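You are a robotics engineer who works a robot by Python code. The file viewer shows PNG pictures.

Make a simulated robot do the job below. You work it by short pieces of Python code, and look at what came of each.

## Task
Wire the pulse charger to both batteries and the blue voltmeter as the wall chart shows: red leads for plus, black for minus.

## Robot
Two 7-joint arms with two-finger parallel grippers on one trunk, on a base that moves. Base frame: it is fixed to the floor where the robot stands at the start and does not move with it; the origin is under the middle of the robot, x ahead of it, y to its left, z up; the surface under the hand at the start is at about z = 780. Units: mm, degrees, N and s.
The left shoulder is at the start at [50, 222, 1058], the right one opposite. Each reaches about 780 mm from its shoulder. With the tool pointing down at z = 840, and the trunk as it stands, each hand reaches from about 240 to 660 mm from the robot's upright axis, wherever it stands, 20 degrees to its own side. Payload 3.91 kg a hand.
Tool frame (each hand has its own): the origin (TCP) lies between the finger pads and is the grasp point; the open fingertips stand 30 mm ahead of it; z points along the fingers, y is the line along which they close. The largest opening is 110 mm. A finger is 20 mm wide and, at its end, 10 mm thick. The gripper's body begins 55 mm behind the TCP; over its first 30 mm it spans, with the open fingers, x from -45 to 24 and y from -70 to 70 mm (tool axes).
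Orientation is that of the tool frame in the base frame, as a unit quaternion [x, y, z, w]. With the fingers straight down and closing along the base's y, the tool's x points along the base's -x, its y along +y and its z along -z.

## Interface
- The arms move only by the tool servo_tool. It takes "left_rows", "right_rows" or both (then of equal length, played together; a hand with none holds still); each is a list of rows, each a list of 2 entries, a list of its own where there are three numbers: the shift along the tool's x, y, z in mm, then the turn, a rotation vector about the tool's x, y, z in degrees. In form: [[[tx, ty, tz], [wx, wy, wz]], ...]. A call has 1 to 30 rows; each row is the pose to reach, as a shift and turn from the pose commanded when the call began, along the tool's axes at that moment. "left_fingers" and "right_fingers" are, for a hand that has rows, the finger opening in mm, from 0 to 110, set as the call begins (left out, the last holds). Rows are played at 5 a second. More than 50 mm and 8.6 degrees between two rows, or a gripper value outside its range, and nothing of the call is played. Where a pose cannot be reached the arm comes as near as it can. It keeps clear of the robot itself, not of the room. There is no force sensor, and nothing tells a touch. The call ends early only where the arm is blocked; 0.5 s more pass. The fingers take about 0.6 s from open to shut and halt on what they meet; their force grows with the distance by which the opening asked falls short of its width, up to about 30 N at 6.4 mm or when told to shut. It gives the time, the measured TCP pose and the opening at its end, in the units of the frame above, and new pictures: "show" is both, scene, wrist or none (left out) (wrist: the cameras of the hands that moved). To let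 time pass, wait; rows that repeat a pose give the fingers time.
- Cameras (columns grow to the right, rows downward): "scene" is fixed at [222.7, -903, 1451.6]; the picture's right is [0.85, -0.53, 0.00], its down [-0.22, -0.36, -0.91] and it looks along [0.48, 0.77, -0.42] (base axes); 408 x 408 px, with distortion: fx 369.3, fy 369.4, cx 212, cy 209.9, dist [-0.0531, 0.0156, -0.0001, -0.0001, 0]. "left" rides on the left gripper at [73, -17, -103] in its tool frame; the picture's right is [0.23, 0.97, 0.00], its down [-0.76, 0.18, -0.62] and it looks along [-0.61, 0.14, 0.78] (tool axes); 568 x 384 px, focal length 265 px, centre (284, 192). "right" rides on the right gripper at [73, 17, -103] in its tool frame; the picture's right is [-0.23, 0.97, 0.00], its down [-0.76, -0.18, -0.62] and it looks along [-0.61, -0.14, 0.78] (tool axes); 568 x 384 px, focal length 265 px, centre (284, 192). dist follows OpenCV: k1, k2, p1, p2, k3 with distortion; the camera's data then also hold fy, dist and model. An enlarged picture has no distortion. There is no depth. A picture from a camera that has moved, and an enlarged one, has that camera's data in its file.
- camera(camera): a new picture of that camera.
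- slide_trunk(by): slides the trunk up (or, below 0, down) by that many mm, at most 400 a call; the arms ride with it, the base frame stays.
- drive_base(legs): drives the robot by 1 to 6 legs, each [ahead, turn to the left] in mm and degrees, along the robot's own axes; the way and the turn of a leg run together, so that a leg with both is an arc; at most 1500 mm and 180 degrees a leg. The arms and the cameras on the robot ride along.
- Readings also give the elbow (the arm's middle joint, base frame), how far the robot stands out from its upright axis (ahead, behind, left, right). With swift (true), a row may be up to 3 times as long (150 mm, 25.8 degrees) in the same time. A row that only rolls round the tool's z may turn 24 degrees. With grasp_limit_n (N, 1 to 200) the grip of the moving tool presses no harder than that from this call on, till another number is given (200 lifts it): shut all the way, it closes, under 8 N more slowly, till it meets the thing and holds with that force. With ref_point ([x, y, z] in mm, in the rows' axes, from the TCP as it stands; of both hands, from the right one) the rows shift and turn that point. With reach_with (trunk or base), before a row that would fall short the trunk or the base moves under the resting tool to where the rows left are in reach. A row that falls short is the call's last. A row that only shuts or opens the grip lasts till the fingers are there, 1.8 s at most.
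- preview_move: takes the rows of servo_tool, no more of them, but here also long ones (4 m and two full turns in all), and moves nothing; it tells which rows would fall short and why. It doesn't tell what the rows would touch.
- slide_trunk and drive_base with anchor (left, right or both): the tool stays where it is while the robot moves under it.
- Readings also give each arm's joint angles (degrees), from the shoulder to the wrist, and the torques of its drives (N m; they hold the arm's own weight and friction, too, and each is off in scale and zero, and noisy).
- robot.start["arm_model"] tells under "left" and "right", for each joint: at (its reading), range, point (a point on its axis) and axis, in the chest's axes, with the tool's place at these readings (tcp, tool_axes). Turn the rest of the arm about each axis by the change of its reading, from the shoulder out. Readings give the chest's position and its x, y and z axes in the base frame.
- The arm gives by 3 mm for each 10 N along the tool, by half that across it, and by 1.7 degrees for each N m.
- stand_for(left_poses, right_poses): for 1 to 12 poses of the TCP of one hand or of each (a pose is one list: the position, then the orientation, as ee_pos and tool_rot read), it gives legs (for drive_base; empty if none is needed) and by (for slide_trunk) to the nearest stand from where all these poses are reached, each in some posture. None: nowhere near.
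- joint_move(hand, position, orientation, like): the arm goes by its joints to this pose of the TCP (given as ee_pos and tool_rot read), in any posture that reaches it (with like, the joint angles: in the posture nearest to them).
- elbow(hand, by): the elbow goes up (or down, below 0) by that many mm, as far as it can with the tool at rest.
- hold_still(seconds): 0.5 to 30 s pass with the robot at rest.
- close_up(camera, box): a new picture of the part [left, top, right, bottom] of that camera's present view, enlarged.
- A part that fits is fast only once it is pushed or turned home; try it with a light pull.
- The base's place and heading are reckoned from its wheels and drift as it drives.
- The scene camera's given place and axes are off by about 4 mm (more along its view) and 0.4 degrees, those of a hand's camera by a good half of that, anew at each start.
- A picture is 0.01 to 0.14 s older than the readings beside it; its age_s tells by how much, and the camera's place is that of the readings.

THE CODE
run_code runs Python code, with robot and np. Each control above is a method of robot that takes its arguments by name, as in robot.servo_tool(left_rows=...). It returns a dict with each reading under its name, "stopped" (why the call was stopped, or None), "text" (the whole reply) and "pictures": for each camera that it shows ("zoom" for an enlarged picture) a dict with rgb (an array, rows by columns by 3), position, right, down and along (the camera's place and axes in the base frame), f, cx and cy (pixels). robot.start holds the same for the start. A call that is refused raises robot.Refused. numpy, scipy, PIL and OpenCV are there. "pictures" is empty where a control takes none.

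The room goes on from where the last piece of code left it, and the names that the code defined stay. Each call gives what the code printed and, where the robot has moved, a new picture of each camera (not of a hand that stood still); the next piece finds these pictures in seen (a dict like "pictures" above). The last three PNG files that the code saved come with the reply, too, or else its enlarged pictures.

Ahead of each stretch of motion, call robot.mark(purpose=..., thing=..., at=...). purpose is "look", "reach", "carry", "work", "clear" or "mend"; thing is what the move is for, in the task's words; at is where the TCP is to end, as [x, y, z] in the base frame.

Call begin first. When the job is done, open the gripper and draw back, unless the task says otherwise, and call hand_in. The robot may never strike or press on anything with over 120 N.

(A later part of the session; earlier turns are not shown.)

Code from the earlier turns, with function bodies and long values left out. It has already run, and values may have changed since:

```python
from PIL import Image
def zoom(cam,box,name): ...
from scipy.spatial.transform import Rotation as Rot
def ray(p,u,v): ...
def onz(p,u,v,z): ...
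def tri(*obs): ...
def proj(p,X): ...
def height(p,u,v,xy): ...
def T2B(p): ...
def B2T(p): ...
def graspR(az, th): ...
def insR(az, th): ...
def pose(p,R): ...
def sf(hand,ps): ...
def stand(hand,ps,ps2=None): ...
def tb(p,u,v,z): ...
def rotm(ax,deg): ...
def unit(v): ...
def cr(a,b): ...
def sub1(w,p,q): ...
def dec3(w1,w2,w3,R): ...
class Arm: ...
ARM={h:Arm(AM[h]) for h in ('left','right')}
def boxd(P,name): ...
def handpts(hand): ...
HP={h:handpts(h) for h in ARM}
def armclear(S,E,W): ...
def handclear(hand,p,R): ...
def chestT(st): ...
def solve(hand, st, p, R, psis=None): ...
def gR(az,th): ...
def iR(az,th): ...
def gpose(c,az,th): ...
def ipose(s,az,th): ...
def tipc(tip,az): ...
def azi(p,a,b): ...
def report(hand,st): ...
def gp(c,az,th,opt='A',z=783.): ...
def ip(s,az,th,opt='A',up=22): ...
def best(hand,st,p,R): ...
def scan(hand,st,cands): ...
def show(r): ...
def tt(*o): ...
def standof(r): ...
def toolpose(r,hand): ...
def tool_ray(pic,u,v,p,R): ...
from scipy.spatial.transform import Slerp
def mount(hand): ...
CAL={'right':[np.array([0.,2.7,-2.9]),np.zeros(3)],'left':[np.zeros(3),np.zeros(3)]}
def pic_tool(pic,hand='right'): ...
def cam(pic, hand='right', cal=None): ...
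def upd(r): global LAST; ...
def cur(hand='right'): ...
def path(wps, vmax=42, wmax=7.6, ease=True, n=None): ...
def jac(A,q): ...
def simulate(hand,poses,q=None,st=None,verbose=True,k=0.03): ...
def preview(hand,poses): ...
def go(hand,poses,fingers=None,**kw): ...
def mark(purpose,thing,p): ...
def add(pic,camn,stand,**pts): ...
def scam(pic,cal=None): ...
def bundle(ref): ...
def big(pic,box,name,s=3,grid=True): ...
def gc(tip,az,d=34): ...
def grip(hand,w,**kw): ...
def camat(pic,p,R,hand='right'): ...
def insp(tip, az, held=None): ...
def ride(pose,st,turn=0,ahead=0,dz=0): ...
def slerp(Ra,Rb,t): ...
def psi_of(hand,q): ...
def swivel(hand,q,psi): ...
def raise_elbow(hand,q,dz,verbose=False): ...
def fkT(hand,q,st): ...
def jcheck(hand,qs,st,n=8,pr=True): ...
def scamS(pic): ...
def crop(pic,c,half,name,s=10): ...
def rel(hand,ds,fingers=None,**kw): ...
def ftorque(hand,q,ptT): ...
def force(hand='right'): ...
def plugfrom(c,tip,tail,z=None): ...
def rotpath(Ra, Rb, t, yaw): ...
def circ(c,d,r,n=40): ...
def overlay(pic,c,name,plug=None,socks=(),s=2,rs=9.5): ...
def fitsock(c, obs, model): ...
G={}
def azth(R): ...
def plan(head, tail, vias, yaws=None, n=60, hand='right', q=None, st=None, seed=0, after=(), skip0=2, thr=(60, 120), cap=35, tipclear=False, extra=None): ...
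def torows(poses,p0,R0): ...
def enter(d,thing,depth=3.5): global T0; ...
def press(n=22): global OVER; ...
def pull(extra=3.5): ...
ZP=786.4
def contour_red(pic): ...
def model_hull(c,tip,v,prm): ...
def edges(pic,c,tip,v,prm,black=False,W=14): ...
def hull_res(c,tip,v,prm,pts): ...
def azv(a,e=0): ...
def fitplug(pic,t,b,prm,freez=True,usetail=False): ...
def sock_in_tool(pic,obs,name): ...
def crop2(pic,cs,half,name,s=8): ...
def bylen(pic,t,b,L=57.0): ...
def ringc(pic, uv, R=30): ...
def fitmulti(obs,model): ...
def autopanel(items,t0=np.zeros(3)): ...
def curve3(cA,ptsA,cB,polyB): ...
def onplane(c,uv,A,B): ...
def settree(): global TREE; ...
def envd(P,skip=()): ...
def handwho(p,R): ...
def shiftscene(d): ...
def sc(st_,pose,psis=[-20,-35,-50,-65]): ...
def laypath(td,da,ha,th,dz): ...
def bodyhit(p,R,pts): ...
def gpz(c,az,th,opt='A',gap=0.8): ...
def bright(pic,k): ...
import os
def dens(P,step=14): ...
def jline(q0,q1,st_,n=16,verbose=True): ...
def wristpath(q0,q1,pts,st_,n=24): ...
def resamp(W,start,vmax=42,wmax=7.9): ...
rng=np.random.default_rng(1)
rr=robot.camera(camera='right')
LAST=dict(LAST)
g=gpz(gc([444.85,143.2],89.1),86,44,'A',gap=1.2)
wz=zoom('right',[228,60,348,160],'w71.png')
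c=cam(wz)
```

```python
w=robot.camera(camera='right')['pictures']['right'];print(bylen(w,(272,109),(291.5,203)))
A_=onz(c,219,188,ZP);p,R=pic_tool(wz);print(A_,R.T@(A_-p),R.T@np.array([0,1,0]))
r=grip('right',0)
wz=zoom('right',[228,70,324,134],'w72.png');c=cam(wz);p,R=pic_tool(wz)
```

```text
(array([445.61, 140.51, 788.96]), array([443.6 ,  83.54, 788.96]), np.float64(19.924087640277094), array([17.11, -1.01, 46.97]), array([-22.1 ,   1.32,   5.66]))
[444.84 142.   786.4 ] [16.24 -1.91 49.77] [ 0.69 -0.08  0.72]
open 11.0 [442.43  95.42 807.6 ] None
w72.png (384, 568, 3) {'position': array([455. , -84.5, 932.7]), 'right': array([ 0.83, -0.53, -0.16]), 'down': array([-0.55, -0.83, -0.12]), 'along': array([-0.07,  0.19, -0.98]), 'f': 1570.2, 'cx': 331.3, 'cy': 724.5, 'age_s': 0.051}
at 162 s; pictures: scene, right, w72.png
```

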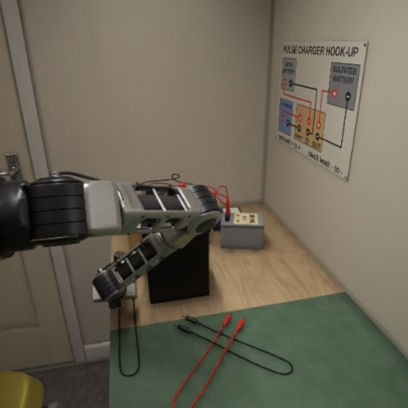

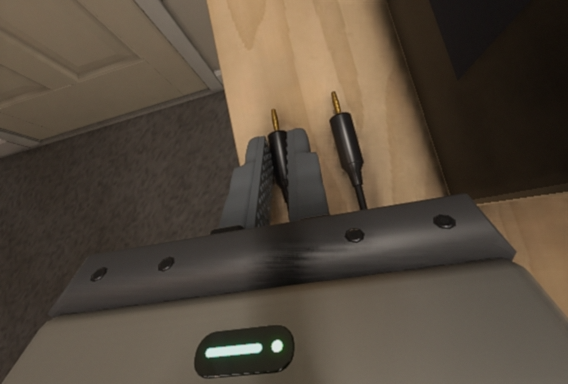

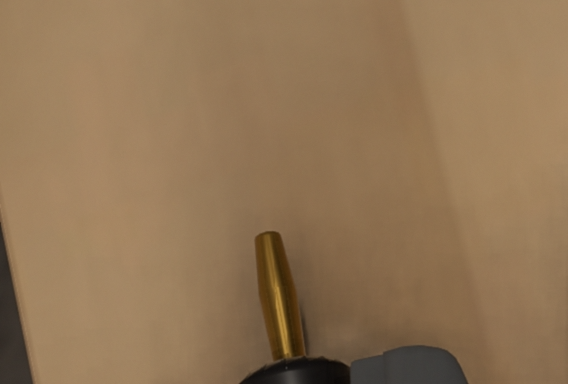

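```python
A_=onz(c,267,233,787.0);HELD=dict(tip=R.T@(A_-p),dir=unit(np.array([0.695,0,0.72])));print(HELD)
st=standof(LAST);OFF=np.array([-3.,-1,0])
def seg(p0,p1,n=8): return [(p0[0]+(p1[0]-p0[0])*u,p0[1]) for u in np.linspace(0,1,n)]
def drivecheck(q,st_,ahead,n=8):
    A=ARM['right'];out=[]
    for u in np.linspace(0,1,n):
        s2=ride(cur(),st_,ahead=ahead*u)[1];c,C=chestT(s2);pc,Rc,J,P=jac(A,q);out.append((armclear(c+C@P[1],c+C@P[3],c+C@P[5]),handclear('right',c+C@pc,C@Rc)))
    return np.min(out,axis=0).round()
lift=(cur()[0]+[-3,6,35],cur()[1]);RES={}
for az,D in ((25,200),(35,200),(25,250)):
    H=insp(G['INm']+OFF+[0,0,10],az);P3=(H[0]+[-45,-15,30],H[1]);P3c=(P3[0]-[0,D,0],P3[1]);print('az',az,'D',D,H[0].round(),azth(H[1]))
    a0,t0_=azth(lift[1]);res=[]
    for i in range(30):
        f=rng.uniform(0.35,0.65);v=rng.uniform([380,130,880],[440,220,960]);R0=lift[1];R1=P3c[1]
        # roll about the tool axis in the direction J7 allows, plus the small yaw
        Ra=gR(az,azth(H[1])[1]);wps=[cur(),lift]
        for u in (0.33,0.66):
            Rm=Slerp([0,1],Rot.from_matrix([R0,Ra]))(u).as_matrix()@rotm([0,0,1],180*u)
            wps.append((lift[0]*(1-u)**2+2*v*u*(1-u)+P3c[0]*u*u,Rm))
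        wps.append(P3c);PP=path(wps);o=simulate('right',PP,verbose=0)
        ac=min(x[3] for x in o);hc=min(x[4] for x in o[2:]);lim=min(x[5] for x in o);err=max(max(x[1],x[2]) for x in o)
        res.append((min(ac,50)+min(hc,40)+2*min(lim,8)-len(PP)-30*err,PP,o[-1][0],dict(N=len(PP),arm=round(ac),hand=round(hc),lim=round(lim),err=round(err,1),v=v.round(),q=o[-1][0].round())))
    res.sort(key=lambda x:-x[0]);b=res[0];print(b[3],drivecheck(b[2],st,D))
    st3=ride(cur(),st,ahead=D)[1];o=simulate('right',path([P3,H,(H[0]-[0,0,26],H[1])]),q=b[2],st=st3,verbose=2);RES[az,D]=(b[1],H,P3)
```

```text
{'tip': array([16.31, -0.59, 48.84]), 'dir': array([0.69, 0.  , 0.72])}
az 25 D 200 [489. 455. 924.] (np.float64(205.00000000000003), np.float64(133.98781238601754))
{'N': 38, 'arm': 38, 'hand': -7, 'lim': 15, 'err': np.float64(0.0), 'v': array([385., 214., 956.]), 'q': array([  73.,   31.,  -90.,   81.,   37., -100.,  117.])} [39. 54.]
0 [472. 449. 945.] [ 72.  34. -90.  79.  37. -95. 114.] err 0 0 arm 47 hand 62 lim 20 [ 542.  186. 1149.]
2 [489. 455. 898.] [ 68.  32. -92.  72.  34. -88. 115.] err 0 0 arm 29 hand 42 lim 27 [ 536.  183. 1130.]
az 35 D 200 [491. 451. 924.] (np.float64(215.0), np.float64(133.98781238601754))
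{'N': 36, 'arm': 42, 'hand': -5, 'lim': 20, 'err': np.float64(0.0), 'v': array([381., 208., 957.]), 'q': array([ 71.,  36., -89.,  89.,  34., -95., 111.])} [36. 42.]
0 [474. 446. 945.] [ 71.  39. -90.  86.  33. -91. 108.] err 0 0 arm 41 hand 60 lim 24 [ 565.  171. 1147.]
2 [491. 451. 898.] [ 67.  37. -91.  79.  30. -83. 109.] err 0 0 arm 22 hand 42 lim 32 [ 559.  167. 1129.]
az 25 D 250 [489. 455. 924.] (np.float64(205.00000000000003), np.float64(133.98781238601754))
{'N': 38, 'arm': 35, 'hand': -9, 'lim': 9, 'err': np.float64(0.0), 'v': array([390., 163., 948.]), 'q': array([  70.,   37.,  -89.,   96.,   36., -106.,  122.])} [32. 54.]
0 [472. 449. 945.] [  70.   40.  -90.   93.   36. -101.  120.] err 0 0 arm 53 hand 62 lim 14 [ 571.  215. 1145.]
2 [489. 455. 898.] [ 66.  39. -92.  87.  33. -94. 120.] err 0 0 arm 39 hand 42 lim 21 [ 568.  211. 1128.]
at 162 s; pictures: none, as the robot has not moved
```

```python
az,D=22,230
H=insp(G['INm']+OFF+[0,0,10],az);P3=(H[0]+[-48,-15,22],H[1]);P3c=(P3[0]-[0,D,0],P3[1]);res=[]
lift=(cur()[0]+[-8,4,32],cur()[1])
for i in range(60):
    v=rng.uniform([300,80,870],[400,220,960]);R0=lift[1];R1=P3c[1];Ra=gR(az,46);wps=[cur(),lift];k=rng.uniform(0.7,1.3)
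    for u in (0.25,0.5,0.75):
        Rm=Slerp([0,1],Rot.from_matrix([R0,Ra]))(u**k).as_matrix()@rotm([0,0,1],180*u)
        wps.append((lift[0]*(1-u)**2+2*v*u*(1-u)+P3c[0]*u*u,Rm))
    wps.append(P3c);PP=path(wps,wmax=8.0);o=simulate('right',PP,verbose=0)
    ac=min(x[3] for x in o);hc=min(x[4] for x in o[3:]);lim=min(x[5] for x in o);err=max(max(x[1],x[2]) for x in o)
    res.append((min(ac,50)+min(hc,30)*1.5+2*min(lim,8)-len(PP)-30*err,PP,o[-1][0],dict(N=len(PP),arm=round(ac),hand=round(hc),lim=round(lim),err=round(err,1),v=v.round(),k=round(k,2),q=o[-1][0].round())))
res.sort(key=lambda x:-x[0]);b=res[0];print([x[3] for x in res[:3]],drivecheck(b[2],st,D))
PP=b[1];o=simulate('right',PP,verbose=2)
st3=ride(cur(),st,ahead=D)[1];o=simulate('right',path([P3,H,(H[0]-[0,0,26],H[1])]),q=b[2],st=st3,verbose=2)
```

```text
[{'N': 31, 'arm': 64, 'hand': 44, 'lim': 2, 'err': np.float64(0.0), 'v': array([320.,  93., 882.]), 'k': 1.26, 'q': array([  39.,   19.,  -40.,   87.,   -8., -113.,   89.])}, {'N': 31, 'arm': 62, 'hand': 41, 'lim': 2, 'err': np.float64(0.0), 'v': array([344., 105., 873.]), 'k': 1.16, 'q': array([  40.,   20.,  -41.,   87.,   -6., -113.,   90.])}, {'N': 31, 'arm': 63, 'hand': 44, 'lim': 2, 'err': np.float64(0.0), 'v': array([332., 112., 888.]), 'k': 0.98, 'q': array([  40.,   20.,  -41.,   87.,   -7., -113.,   90.])}] [-14.  59.]
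0 [436.  99. 835.] [  66.   58. -121.  116.   -8.  -59.  -67.] err 0 0 arm 77 hand 24 lim 26 [ 638. -110. 1148.]
2 [420. 101. 850.] [  62.   57. -114.  118.   -4.  -65.  -59.] err 0 0 arm 81 hand 40 lim 26 [ 633. -108. 1137.]
4 [406. 102. 856.] [  58.   54. -107.  119.   -2.  -71.  -47.] err 0 0 arm 86 hand 45 lim 25 [ 625. -105. 1122.]
6 [396. 103. 859.] [  54.   52. -102.  119.    0.  -76.  -35.] err 0 0 arm 89 hand 50 lim 25 [ 616. -103. 1107.]
8 [389. 105. 866.] [ 50.  50. -96. 119.   1. -81. -23.] err 0 0 arm 89 hand 58 lim 25 [ 609. -103. 1094.]
10 [384. 110. 873.] [ 48.  47. -91. 118.   2. -87. -12.] err 0 0 arm 88 hand 72 lim 26 [ 598. -101. 1081.]
12 [381. 116. 880.] [ 45.  44. -85. 117.   3. -91.  -0.] err 0 0 arm 87 hand 88 lim 24 [ 588.  -99. 1069.]
14 [379. 123. 887.] [ 43.  42. -80. 115.   5. -95.  11.] err 0 0 arm 85 hand 104 lim 20 [ 577.  -98. 1058.]
16 [380. 131. 894.] [ 41.  39. -75. 113.   4. -99.  22.] err 0 0 arm 82 hand 107 lim 16 [ 566.  -97. 1047.]
18 [384. 140. 901.] [  39.   36.  -70.  111.    3. -103.   33.] err 0 0 arm 79 hand 99 lim 12 [ 554.  -96. 1038.]
20 [390. 150. 909.] [  38.   33.  -64.  108.    3. -105.   43.] err 0 0 arm 76 hand 94 lim 10 [ 543.  -94. 1030.]
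22 [396. 161. 916.] [  37.   31.  -59.  105.    2. -108.   53.] err 0 0 arm 73 hand 93 lim 7 [ 531.  -92. 1024.]
24 [404. 173. 924.] [  37.   27.  -55.  101.   -1. -110.   63.] err 0 0 arm 71 hand 84 lim 5 [ 516.  -87. 1018.]
26 [416. 186. 932.] [  37.   24.  -50.   96.   -3. -112.   73.] err 0 0 arm 69 hand 73 lim 3 [ 503.  -82. 1015.]
28 [430. 200. 940.] [  38.   21.  -44.   91.   -6. -112.   82.] err 0 0 arm 66 hand 64 lim 3 [ 489.  -75. 1014.]
30 [441. 211. 946.] [  39.   19.  -40.   87.   -8. -113.   89.] err 0 0 arm 64 hand 59 lim 2 [ 479.  -69. 1015.]
0 [471. 450. 941.] [  39.   22.  -38.   85.   -7. -108.   87.] err 0 0 arm -26 hand 64 lim 7 [ 493.  158. 1018.]
2 [489. 456. 898.] [  36.   22.  -37.   79.   -7. -100.   89.] err 0 0 arm -29 hand 43 lim 15 [ 494.  148. 1011.]
at 162 s; pictures: none, as the robot has not moved
```

```python
az,D=25,220
H=insp(G['INm']+OFF+[0,0,10],az);H2=insp(G['INm']+OFF+[-42,-22,30],35);P3=H2;P3c=(P3[0]-[0,D,0],P3[1]);res=[]
st3=ride(cur(),st,ahead=D)[1]
for i in range(60):
    v=rng.uniform([310,150,840],[400,300,930]);R0=lift[1];R1=P3c[1];Ra=gR(35,46);wps=[cur(),lift];k=rng.uniform(0.6,1.3)
    for u in (0.25,0.5,0.75):
        Rm=Slerp([0,1],Rot.from_matrix([R0,Ra]))(u**k).as_matrix()@rotm([0,0,1],180*u)
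        wps.append((lift[0]*(1-u)**2+2*v*u*(1-u)+P3c[0]*u*u,Rm))
    wps.append(P3c);PP=path(wps,wmax=8.0);o=simulate('right',PP,verbose=0)
    ac=min(x[3] for x in o);hc=min(x[4] for x in o[3:]);lim=min(x[5] for x in o);err=max(max(x[1],x[2]) for x in o)
    o2=simulate('right',path([P3,H,(H[0]-[0,0,26],H[1])]),q=o[-1][0],st=st3,verbose=0);a2=min(min(x[3] for x in o2),drivecheck(o[-1][0],st,D)[0])
    res.append((min(ac,50)+min(a2,35)*0.5+min(hc,25)*1.5+2*min(lim,8)-len(PP)-30*err,PP,o[-1][0],dict(N=len(PP),arm=round(ac),a2=round(a2),hand=round(hc),lim=round(lim),err=round(err,1),v=v.round(),k=round(k,2),q=o[-1][0].round())))
res.sort(key=lambda x:-x[0]);b=res[0]
for x in res[:4]: print(x[3])
PP=b[1];o=simulate('right',PP,verbose=3)
q2=raise_elbow('right',b[2],100);print(q2,drivecheck(q2[0],st,D))
o=simulate('right',path([P3,H,(H[0]-[0,0,26],H[1])]),q=q2[0],st=st3,verbose=2)
```

```text
{'N': 30, 'arm': 49, 'a2': -34, 'hand': 35, 'lim': 10, 'err': np.float64(0.0), 'v': array([368., 200., 894.]), 'k': 0.86, 'q': array([  39.,   29.,  -46.,   95.,    2., -105.,   87.])}
{'N': 30, 'arm': 49, 'a2': -34, 'hand': 36, 'lim': 10, 'err': np.float64(0.0), 'v': array([350., 240., 922.]), 'k': 0.81, 'q': array([  39.,   29.,  -46.,   95.,    2., -105.,   87.])}
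{'N': 30, 'arm': 49, 'a2': -34, 'hand': 36, 'lim': 10, 'err': np.float64(0.0), 'v': array([338., 261., 923.]), 'k': 1.15, 'q': array([  39.,   29.,  -46.,   95.,    2., -105.,   87.])}
{'N': 30, 'arm': 50, 'a2': -35, 'hand': 30, 'lim': 10, 'err': np.float64(0.0), 'v': array([371., 195., 873.]), 'k': 1.11, 'q': array([  39.,   29.,  -46.,   95.,    2., -105.,   87.])}
0 [436.  98. 835.] [  65.   58. -121.  116.   -8.  -59.  -67.] err 0 0 arm 78 hand 24 lim 26 [ 638. -110. 1147.]
3 [422. 116. 855.] [  61.   56. -110.  117.   -1.  -67.  -54.] err 0 0 arm 73 hand 38 lim 27 [ 629. -104. 1134.]
6 [413. 135. 862.] [  57.   52. -101.  114.    5.  -73.  -39.] err 0 0 arm 67 hand 35 lim 30 [ 615.  -96. 1116.]
9 [409. 151. 872.] [ 54.  48. -92. 111.   8. -78. -22.] err 0 0 arm 62 hand 38 lim 33 [ 603.  -90. 1101.]
12 [406. 166. 883.] [ 51.  45. -85. 108.  10. -84.  -5.] err 0 0 arm 58 hand 52 lim 31 [ 590.  -86. 1087.]
15 [405. 178. 894.] [ 48.  41. -77. 105.  11. -89.  11.] err 0 0 arm 56 hand 75 lim 26 [ 576.  -82. 1074.]
18 [409. 189. 905.] [ 46.  38. -70. 103.  10. -93.  29.] err 0 0 arm 56 hand 73 lim 22 [ 563.  -80. 1061.]
21 [416. 198. 917.] [ 44.  35. -63. 100.   9. -97.  45.] err 0 0 arm 53 hand 65 lim 18 [ 552.  -80. 1051.]
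24 [426. 203. 928.] [  42.   33.  -57.   98.    6. -101.   63.] err 0 0 arm 52 hand 59 lim 14 [ 540.  -80. 1041.]
27 [441. 208. 939.] [  40.   30.  -50.   96.    3. -104.   79.] err 0 0 arm 50 hand 42 lim 11 [ 530.  -81. 1032.]
29 [449. 209. 944.] [  39.   29.  -46.   95.    2. -105.   87.] err 0 0 arm 49 hand 36 lim 10 [ 526.  -82. 1029.]
(array([ 65.7 ,  39.36, -84.78,  95.45,  29.52, -98.46, 111.5 ]), np.float64(100.80934349280196), np.float64(-96.78042846795218)) [18. 36.]
0 [474. 445. 939.] [ 66.  39. -84.  89.  30. -96. 111.] err 0 0 arm 29 hand 58 lim 19 [ 567.  183. 1130.]
2 [489. 455. 898.] [ 63.  35. -85.  78.  29. -92. 114.] err 0 0 arm 18 hand 42 lim 23 [ 549.  187. 1114.]
at 162 s; pictures: none, as the robot has not moved
```

```python
q2=raise_elbow('right',b[2],150);print(q2,drivecheck(q2[0],st,D))
o=simulate('right',path([P3,H,(H[0]-[0,0,26],H[1])]),q=q2[0],st=st3,verbose=2)
pv=preview('right',PP);print(pv)
if 'every row' in pv:
    mark('carry','black lead to charger IN minus',H[0]);r=go('right',PP)
    s=zoom('scene',[90,230,240,380],'s73.png')
```

```text
(array([  79.74,   38.52, -103.97,   95.45,   40.32,  -91.99,  120.79]), np.float64(150.6729930026044), np.float64(-81.74112356178526)) [59. 36.]
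0 [474. 445. 939.] [  79.   38. -103.   89.   41.  -90.  119.] err 0 0 arm 76 hand 58 lim 25 [ 564.  199. 1177.]
2 [489. 455. 898.] [  74.   34. -103.   78.   41.  -87.  122.] err 0 0 arm 58 hand 42 lim 28 [ 547.  205. 1154.]
every row is in reach
t 168.7 stop None at [450.5 209.3 944.4] err [1.5 0.2 0.4] 0.5 open 11.1 q [42.3, 31.9, -51.5, 95.5, 6.9, -104.7, 90.9] elb [ 539.  -77. 1044.] chest z 1227.8
s73.png (408, 408, 3) {'position': array([ 222.7, -903. , 1451.6]), 'right': array([ 0.85, -0.53,  0.  ]), 'down': array([-0.22, -0.36, -0.91]), 'along': array([ 0.48,  0.77, -0.42]), 'f': 986.5, 'cx': 331.6, 'cy': -53.8, 'age_s': 0.03}
at 169 s; pictures: scene, right, s73.png
```

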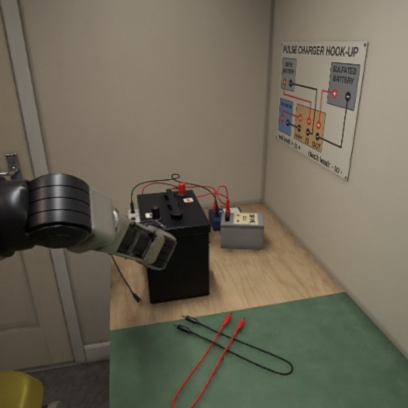

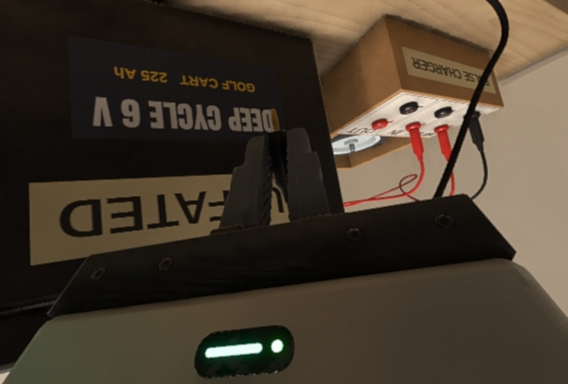

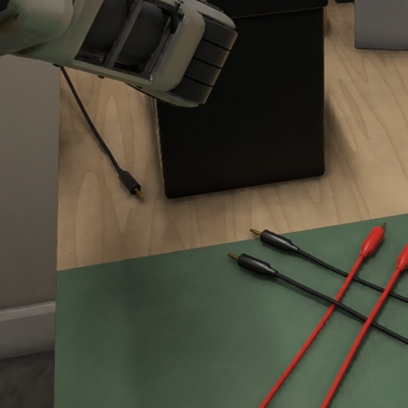

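```python
cS=scamS(s);print(plugfrom(cS,(143,198),(118,170)),[onz(cS,*uv,783).round() for uv in [(100,138),(80,102),(63,68)]])
lw=robot.camera(camera='left')['pictures']['left'];Image.fromarray(lw['rgb']).resize((1136,768),Image.BICUBIC).save('l74.png')
lz=zoom('left',[0,0,240,200],'l75.png')
s2=zoom('scene',[70,170,190,290],'s74.png')
```

```text
(array([506.98,  67.52]), np.float64(-67.21053257320426), np.float64(58.99093708119417)) [array([467., 192., 783.]), array([446., 274., 783.]), array([426., 360., 783.])]
l75.png (384, 568, 3) {'position': array([   4.6, -161.8, 1419.4]), 'right': array([-0.99,  0.11,  0.  ]), 'down': array([0.08, 0.78, 0.62]), 'along': array([ 0.06,  0.62, -0.78]), 'f': 509.6, 'cx': 545.3, 'cy': 368.6, 'age_s': 0.025}
s74.png (408, 408, 3) {'position': array([ 222.7, -903. , 1451.6]), 'right': array([ 0.85, -0.53,  0.  ]), 'down': array([-0.22, -0.36, -0.91]), 'along': array([ 0.48,  0.77, -0.42]), 'f': 1241.0, 'cx': 481.8, 'cy': 135.6, 'age_s': 0.03}
at 169 s; pictures: l74.png, l75.png, s74.png
```

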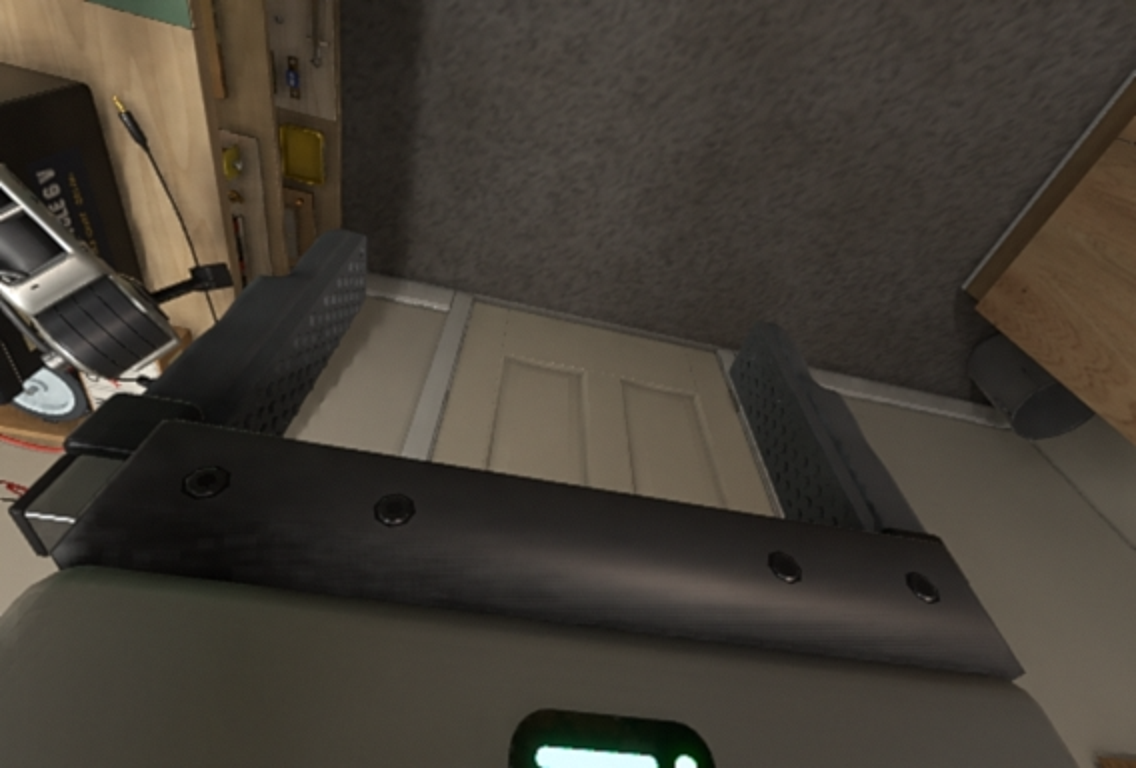

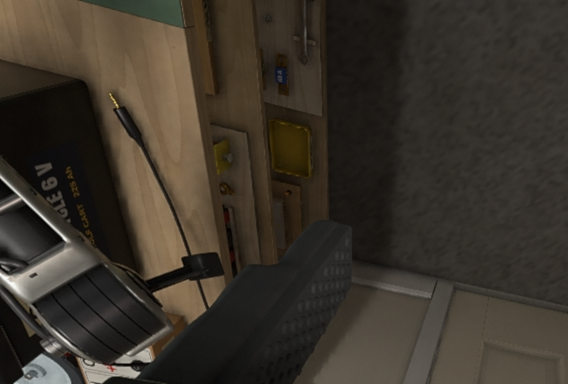

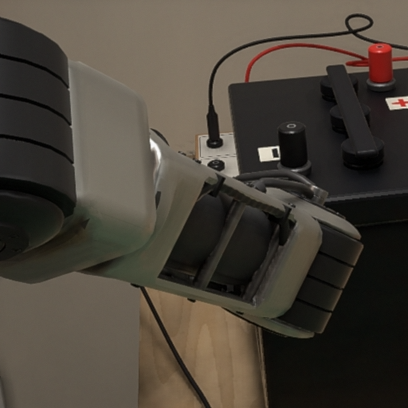

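```python
q2=raise_elbow('right',LAST['right_joint angles'],145);print(q2,drivecheck(q2[0],standof(LAST),D))
r=upd(robot.elbow(hand='right',by=145));print(r['stopped'],r['right_joint angles'],B2T(r['right_elbow']),cur()[0])
dc=drivecheck(np.array(LAST['right_joint angles']),standof(LAST),D);print(dc)
if dc.min()>25:
    r=upd(robot.drive_base(legs=[[D,0]]));st=standof(LAST);print(r['stopped'],st,cur()[0])
    s=zoom('scene',[90,180,220,310],'s76.png')
```

```text
(array([  82.1 ,   38.27, -107.29,   95.51,   42.19,  -90.23,  122.01]), np.float64(145.0195634845869), np.float64(-79.03505936597065)) [64. 34.]
None [83.0, 38.0, -108.4, 95.4, 42.9, -89.8, 122.5] [ 564.73  -16.63 1190.9 ] [449.76 210.25 944.4 ]
[67. 35.]
None (np.float64(170.93946918631372), np.float64(-85.04750363356526), np.float64(89.78805100192943), np.float64(1229.9)) [450.29 434.25 943.  ]
s76.png (408, 408, 3) {'position': array([ 222.7, -903. , 1451.6]), 'right': array([ 0.85, -0.53,  0.  ]), 'down': array([-0.22, -0.36, -0.91]), 'along': array([ 0.48,  0.77, -0.42]), 'f': 1148.7, 'cx': 382.9, 'cy': 93.5, 'age_s': 0.042}
at 172 s; pictures: scene, right, left, s76.png
```

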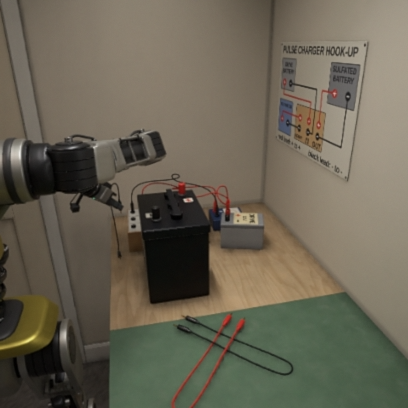

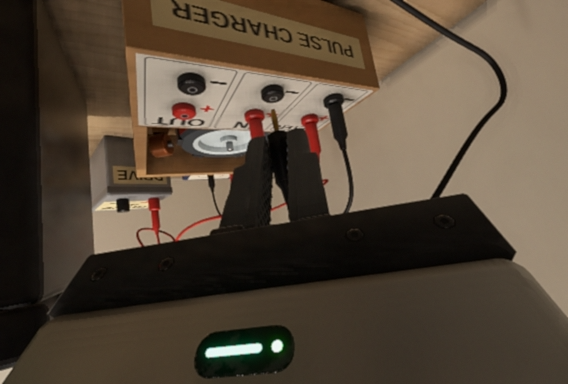

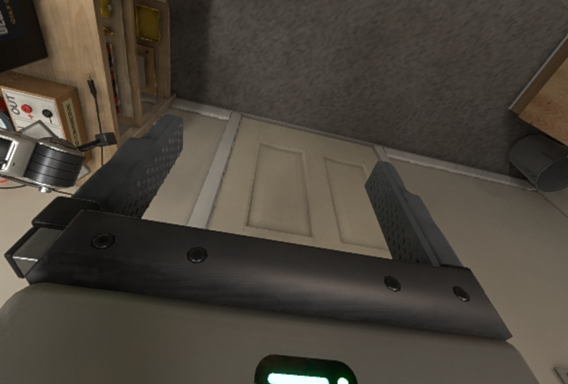

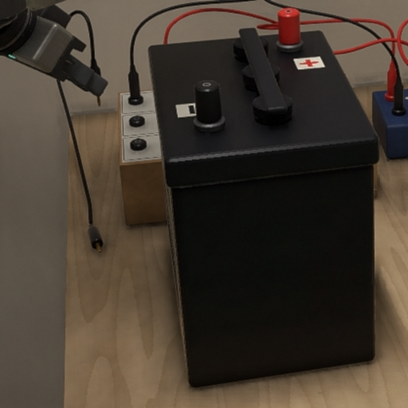

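```python
cS=scamS(s);print(plugfrom(cS,(100,252),(91,225)))
wz=zoom('right',[165,55,345,175],'w77.png');c=cam(wz);p,R=pic_tool(wz)
overlay(wz,c,'w77.png',(p+R@HELD['tip'],R@HELD['dir']),[G[k]+OFF for k in G])
for k in G: print(k,proj(c,G[k]+OFF).round(1))
```

```text
(array([457.84, 310.85]), np.float64(-82.11757901895278), np.float64(60.38539157314669))
w77.png (384, 568, 3) {'position': array([443.4, 243.4, 969. ]), 'right': array([-0.11,  0.98,  0.15]), 'down': array([ 0.16, -0.14,  0.98]), 'along': array([ 0.98,  0.13, -0.15]), 'f': 837.5, 'cx': 375.5, 'cy': 435.0, 'age_s': 0.05}
OUTp [ 41.6 196.1]
OUTm [ 63.2 111.1]
INp [270.2 210.9]
INm [326.8 140.6]
METp [448.7 222.4]
METm [524.2 162.6]
at 173 s; pictures: w77.png
```

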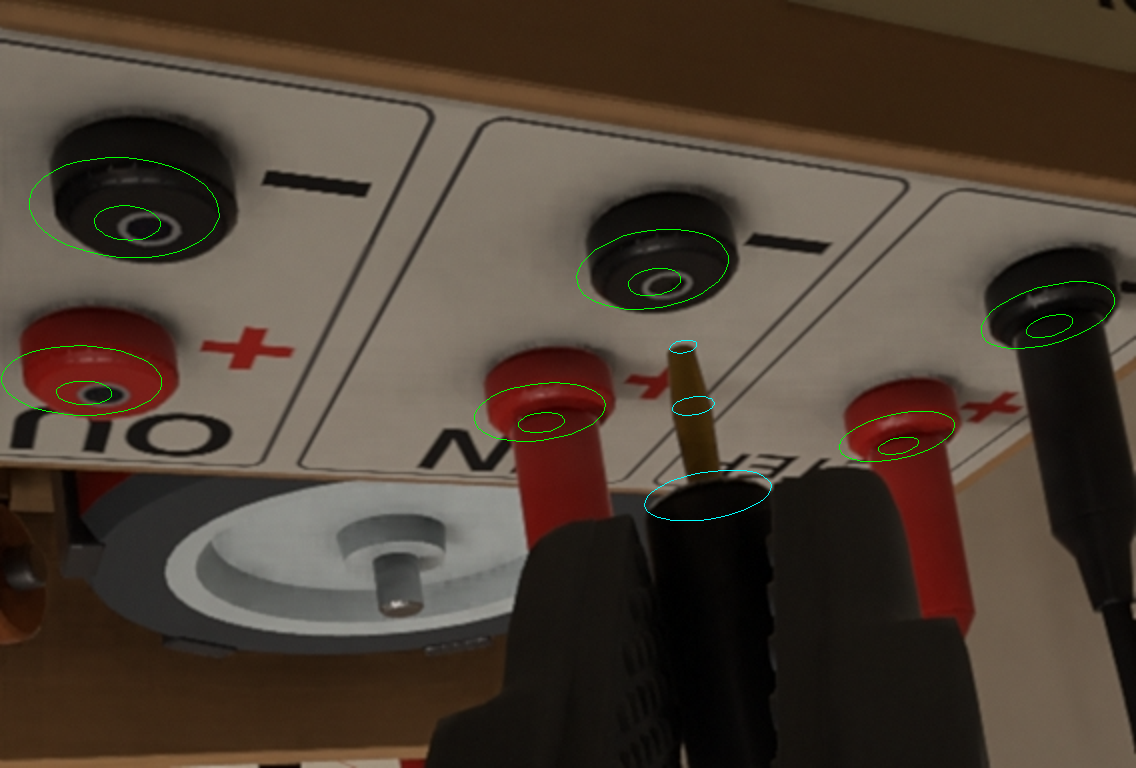

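```python
t,e=fitmulti([(wz,'OUTm',np.array([74,114.])),(wz,'INm',np.array([333,142.5])),(wz,'OUTp',np.array([51.3,197.]))],G);print(t,e)
t[2]=0.7*t[2]
H=insp(G['INm']+t+[0,0,8],25);PP=path([cur(),(H[0]+[-6,-3,10],H[1]),H],vmax=20,wmax=5)
o=simulate('right',PP,verbose=2)
mark('carry','black lead to charger IN minus',H[0]);r=go('right',PP+[H])
wz=zoom('right',[228,70,324,134],'w78.png');s=zoom('scene',[100,176,168,244],'s78.png');cS=scamS(s);c=cam(wz);p,R=pic_tool(wz)
print(proj(cS,G['INm']),proj(c,p+R@HELD['tip']));crop(s,(200,248),30,'c78.png',12)
```

```text
[-1.32  1.46 -0.63] [ 0.2 -0.2 -0.1  0.  -0.2  0.2]
0 [461. 441. 942.] [  82.   38. -108.   92.   43.  -89.  122.] err 0 0 arm 88 hand 59 lim 26 [ 562.  207. 1190.]
2 [487. 455. 929.] [  80.   36. -106.   83.   45.  -89.  123.] err 0 0 arm 81 hand 62 lim 26 [ 554.  210. 1179.]
3 [491. 457. 922.] [  79.   36. -106.   81.   44.  -88.  122.] err 0 0 arm 75 hand 61 lim 27 [ 553.  210. 1175.]
t 174.6 stop None at [491.2 454.6 924.6] err [ 0.3 -2.3  3. ] 0.3 open 11.0 q [79.4, 36.2, -106.3, 81.9, 44.5, -87.6, 122.2] elb [ 555.  207. 1179.] chest z 1228.5
w78.png (384, 568, 3) {'position': array([488.9, 273. , 948.1]), 'right': array([0.06, 0.99, 0.16]), 'down': array([ 0.14, -0.16,  0.98]), 'along': array([ 0.99, -0.04, -0.14]), 'f': 1570.2, 'cx': 331.3, 'cy': 724.5, 'age_s': 0.042}
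s78.png (408, 408, 3) {'position': array([ 222.7, -903. , 1451.6]), 'right': array([ 0.85, -0.53,  0.  ]), 'down': array([-0.22, -0.36, -0.91]), 'along': array([ 0.48,  0.77, -0.42]), 'f': 2198.4, 'cx': 670.2, 'cy': 203.1, 'age_s': 0.027}
[199.93 250.82] [267. 233.]
at 175 s; pictures: scene, right, left, w78.png, s78.png, c78.png
```

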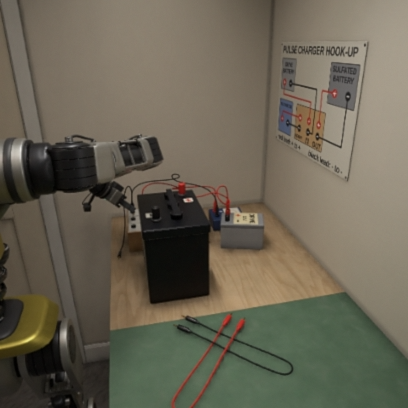

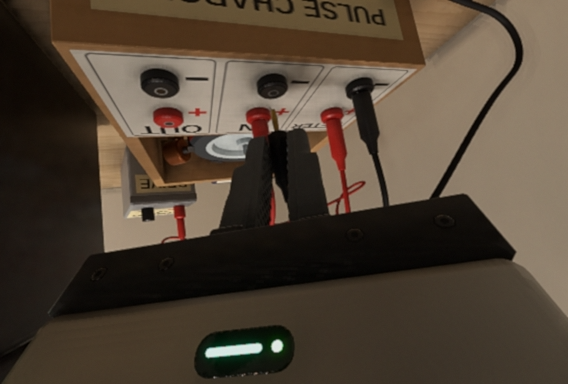

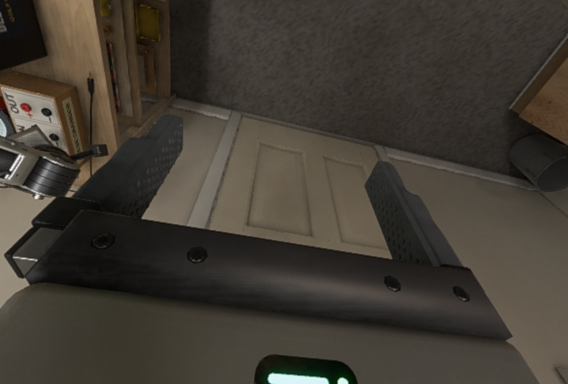

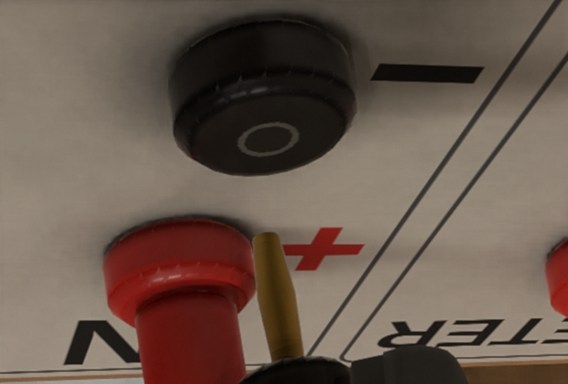

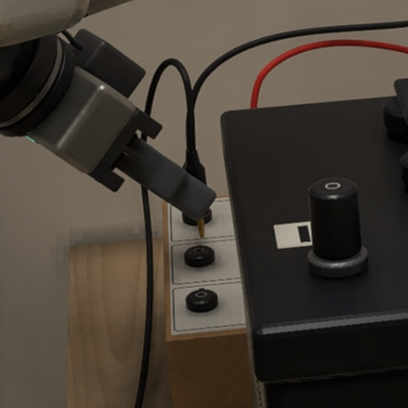

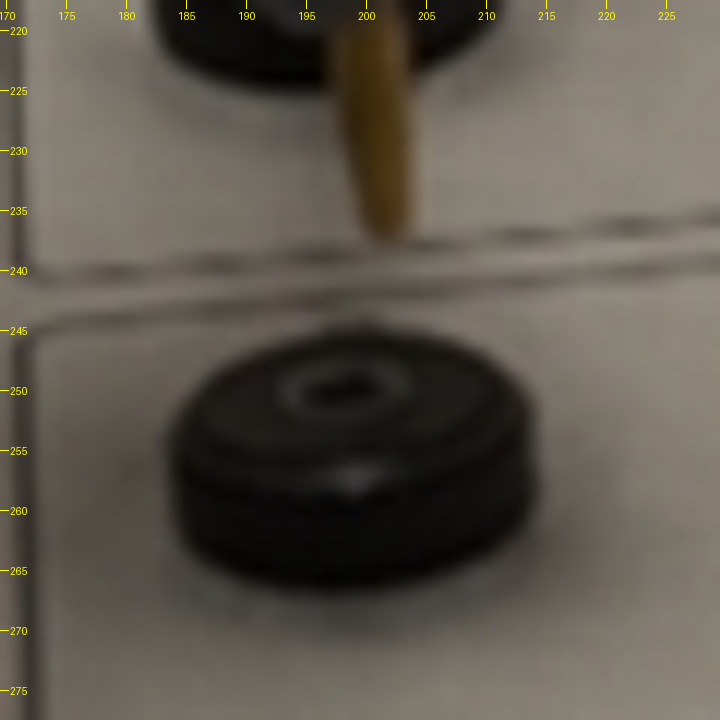

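```python
def offs(wz,s,hw,hs,tw,ts):
    c=cam(wz);cS=scamS(s);H_=tri((c,*hw),(cS,*hs));T_=tri((c,*tw),(cS,*ts));print(H_,T_);d=H_[0]-T_[0];print('d',d);return d
d=offs(wz,s,(268,138.5),(198,250),(266,234),(201.5,237))
```

```text
(array([511.58, 465.57, 867.82]), array([0.14, 0.14])) (array([514.42, 464.6 , 876.77]), array([0.14, 0.14]))
d [-2.84  0.97 -8.95]
at 175 s; pictures: none, as the robot has not moved
```

```python
r=enter(d,'black plug into IN minus')
wz=zoom('right',[228,70,324,134],'w79.png');s=zoom('scene',[100,176,168,244],'s79.png');crop(s,(200,248),30,'c79.png',12)
```

```text
t 175.8 stop None moved [ -2.3   0.7 -13.3] at [488.9 455.3 911.3] open 11.0 tq [9.7, 1.52, 6.18, -0.13, -0.25, -0.05, -0.01]
F 0.5
w79.png (384, 568, 3) {'position': array([486. , 275. , 935.4]), 'right': array([0.06, 0.99, 0.16]), 'down': array([ 0.13, -0.16,  0.98]), 'along': array([ 0.99, -0.04, -0.14]), 'f': 1570.2, 'cx': 331.3, 'cy': 724.5, 'age_s': 0.024}
s79.png (408, 408, 3) {'position': array([ 222.7, -903. , 1451.6]), 'right': array([ 0.85, -0.53,  0.  ]), 'down': array([-0.22, -0.36, -0.91]), 'along': array([ 0.48,  0.77, -0.42]), 'f': 2198.4, 'cx': 670.2, 'cy': 203.1, 'age_s': 0.042}
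at 176 s; pictures: scene, right, w79.png, s79.png, c79.png
```

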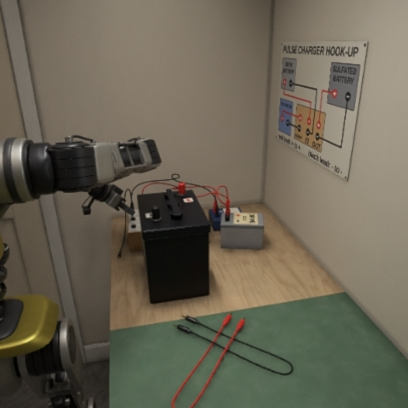

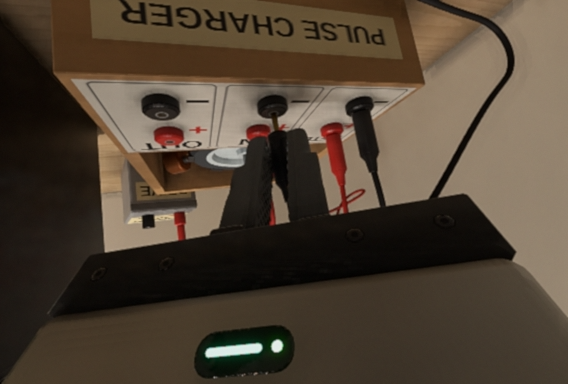

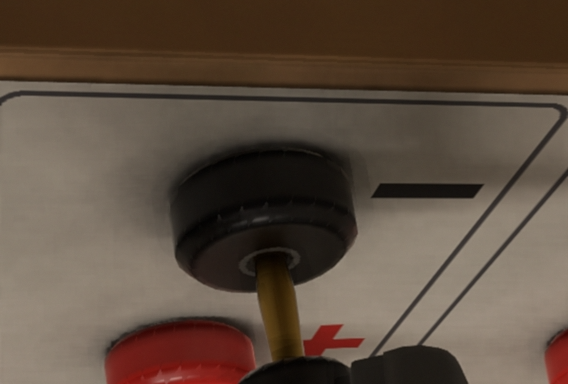

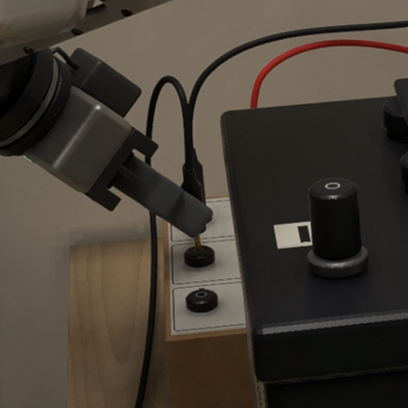

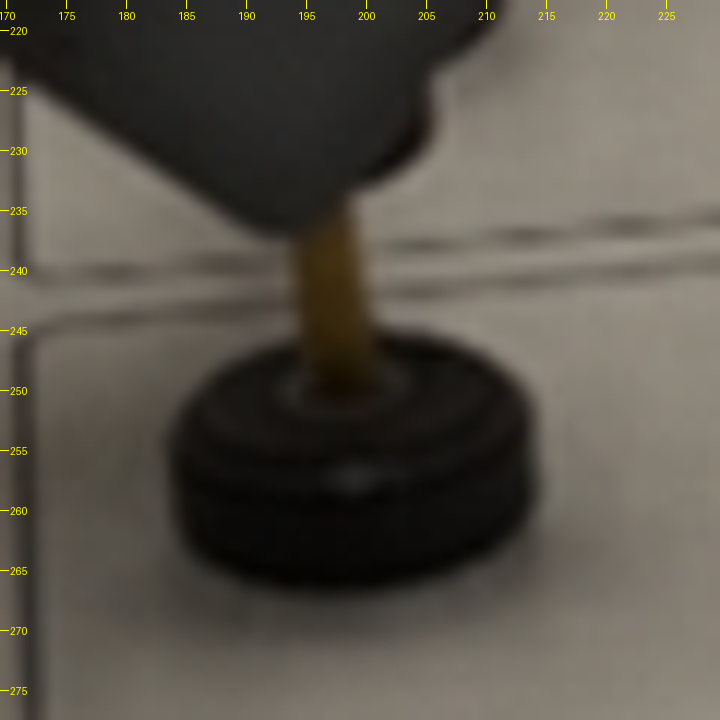

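```python
r=press(21)
wz=zoom('right',[228,90,324,154],'w80.png')
r=pull(2.5)
wz=zoom('right',[228,90,324,154],'w81.png')
s=zoom('scene',[90,180,190,280],'s81.png')
```

```text
t 176.6 stop None moved [ -1.1  -0.3 -13.2] at [487.8 455.1 898.1] open 11.0 tq [4.28, -0.98, 3.11, 0.02, 0.57, 1.59, 0.1]
F 12.0 over 7.800000000000068
w80.png (384, 568, 3) {'position': array([484.9, 275. , 919. ]), 'right': array([0.07, 0.98, 0.16]), 'down': array([ 0.12, -0.17,  0.98]), 'along': array([ 0.99, -0.04, -0.13]), 'f': 1570.2, 'cx': 331.3, 'cy': 606.2, 'age_s': 0.042}
t 177.3 stop None moved [ 0.8 -0.1  0.3] at [488.6 455.  898.4] open 11.0 tq [11.01, 1.79, 6.61, -0.59, -0.52, -0.1, -0.03]
F -2.0
w81.png (384, 568, 3) {'position': array([486.5, 276. , 922. ]), 'right': array([0.06, 0.99, 0.16]), 'down': array([ 0.13, -0.16,  0.98]), 'along': array([ 0.99, -0.04, -0.14]), 'f': 1570.2, 'cx': 331.3, 'cy': 606.2, 'age_s': 0.046}
s81.png (408, 408, 3) {'position': array([ 222.7, -903. , 1451.6]), 'right': array([ 0.85, -0.53,  0.  ]), 'down': array([-0.22, -0.36, -0.91]), 'along': array([ 0.48,  0.77, -0.42]), 'f': 1493.6, 'cx': 496.8, 'cy': 121.9, 'age_s': 0.032}
at 177 s; pictures: scene, right, w80.png, w81.png, s81.png
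```

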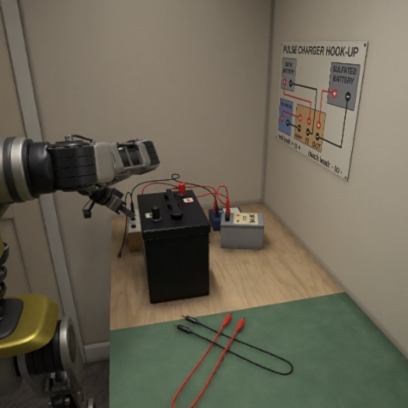

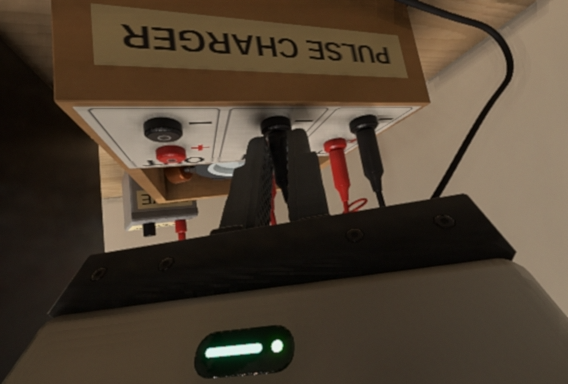

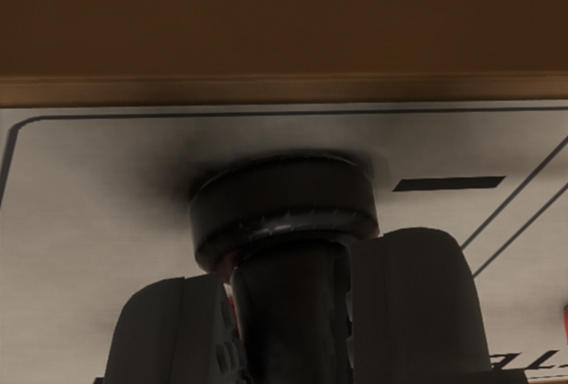

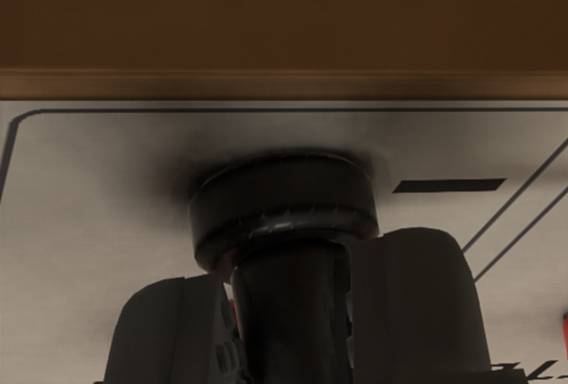

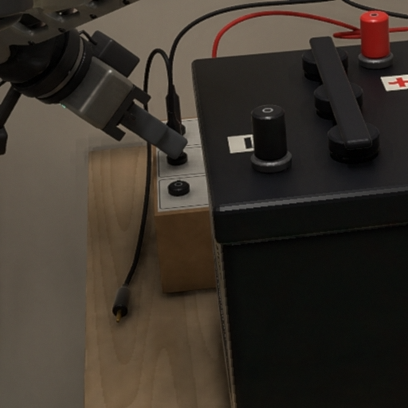

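```python
s=zoom('scene',[90,215,158,283],'s82.png');cS=scamS(s)
lz=zoom('left',[20,40,180,200],'l82.png')
print(CAL.keys(),HP.keys())
w=robot.camera(camera='right')['pictures']['right']
```

```text
s82.png (408, 408, 3) {'position': array([ 222.7, -903. , 1451.6]), 'right': array([ 0.85, -0.53,  0.  ]), 'down': array([-0.22, -0.36, -0.91]), 'along': array([ 0.48,  0.77, -0.42]), 'f': 2187.5, 'cx': 728.2, 'cy': -29.5, 'age_s': 0.032}
l82.png (384, 568, 3) {'position': array([  77.5,   48.1, 1419.7]), 'right': array([-0.99,  0.11, -0.  ]), 'down': array([0.08, 0.78, 0.62]), 'along': array([ 0.07,  0.62, -0.78]), 'f': 636.9, 'cx': 681.6, 'cy': 364.8, 'age_s': 0.026}
dict_keys(['right', 'left', 'scene']) dict_keys(['left', 'right'])
at 177 s; pictures: s82.png, l82.png
```

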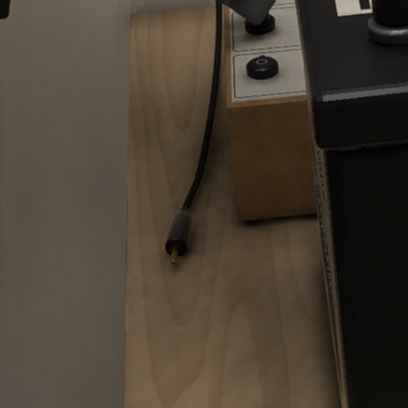

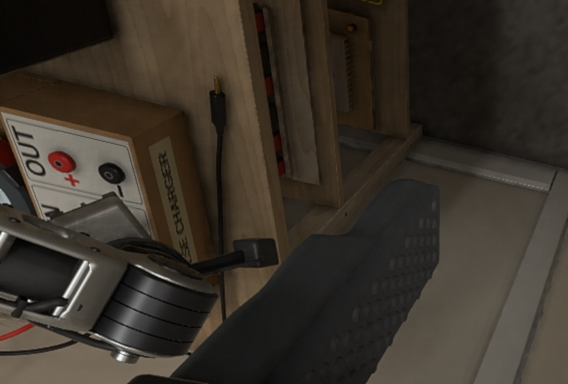

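```python
cL=cam(lz,'left');print(plugfrom(cS,(173,264),(186,208)),plugfrom(cL,(217,76),(220,134)));print(tri((cS,173,264),(cL,217,76)),tri((cS,186,208),(cL,220,134)))
cw=cam(w);s78=zoom('scene',[90,176,190,276],'tmp.png');os.remove('tmp.png');cS2=scamS(s78)
cv=curve3(cw,[(440,195),(470,135),(500,95),(513,62),(497,35),(460,17),(410,2)],cS2,[(170,100),(166,76),(157,67),(149,80),(146,110),(148,150),(149,200),(143,250),(133,290)])
```

```text
(array([449.  , 322.14]), np.float64(-98.0500427492485), np.float64(62.33329749980221)) (array([446.88, 321.68]), np.float64(-99.00639345274841), np.float64(57.962670380139265))
(array([448.37, 322.59, 785.44]), array([0.84, 0.84])) (array([456.8 , 379.33, 787.7 ]), array([1.54, 1.54]))
tmp.png (408, 408, 3) {'position': array([ 222.7, -903. , 1451.6]), 'right': array([ 0.85, -0.53,  0.  ]), 'down': array([-0.22, -0.36, -0.91]), 'along': array([ 0.48,  0.77, -0.42]), 'f': 1493.6, 'cx': 496.8, 'cy': 138.2, 'age_s': 0.032}
[496. 560. 918.] 0.0; [514. 622. 874.] 0.4; [490. 627. 855.] 0.2; [489. 649. 829.] 0.5; [488. 638. 808.] 0.0; [486. 604. 797.] 0.7; [484. 561. 793.] 0.5;
at 177 s; pictures: 439_zoom.png
```

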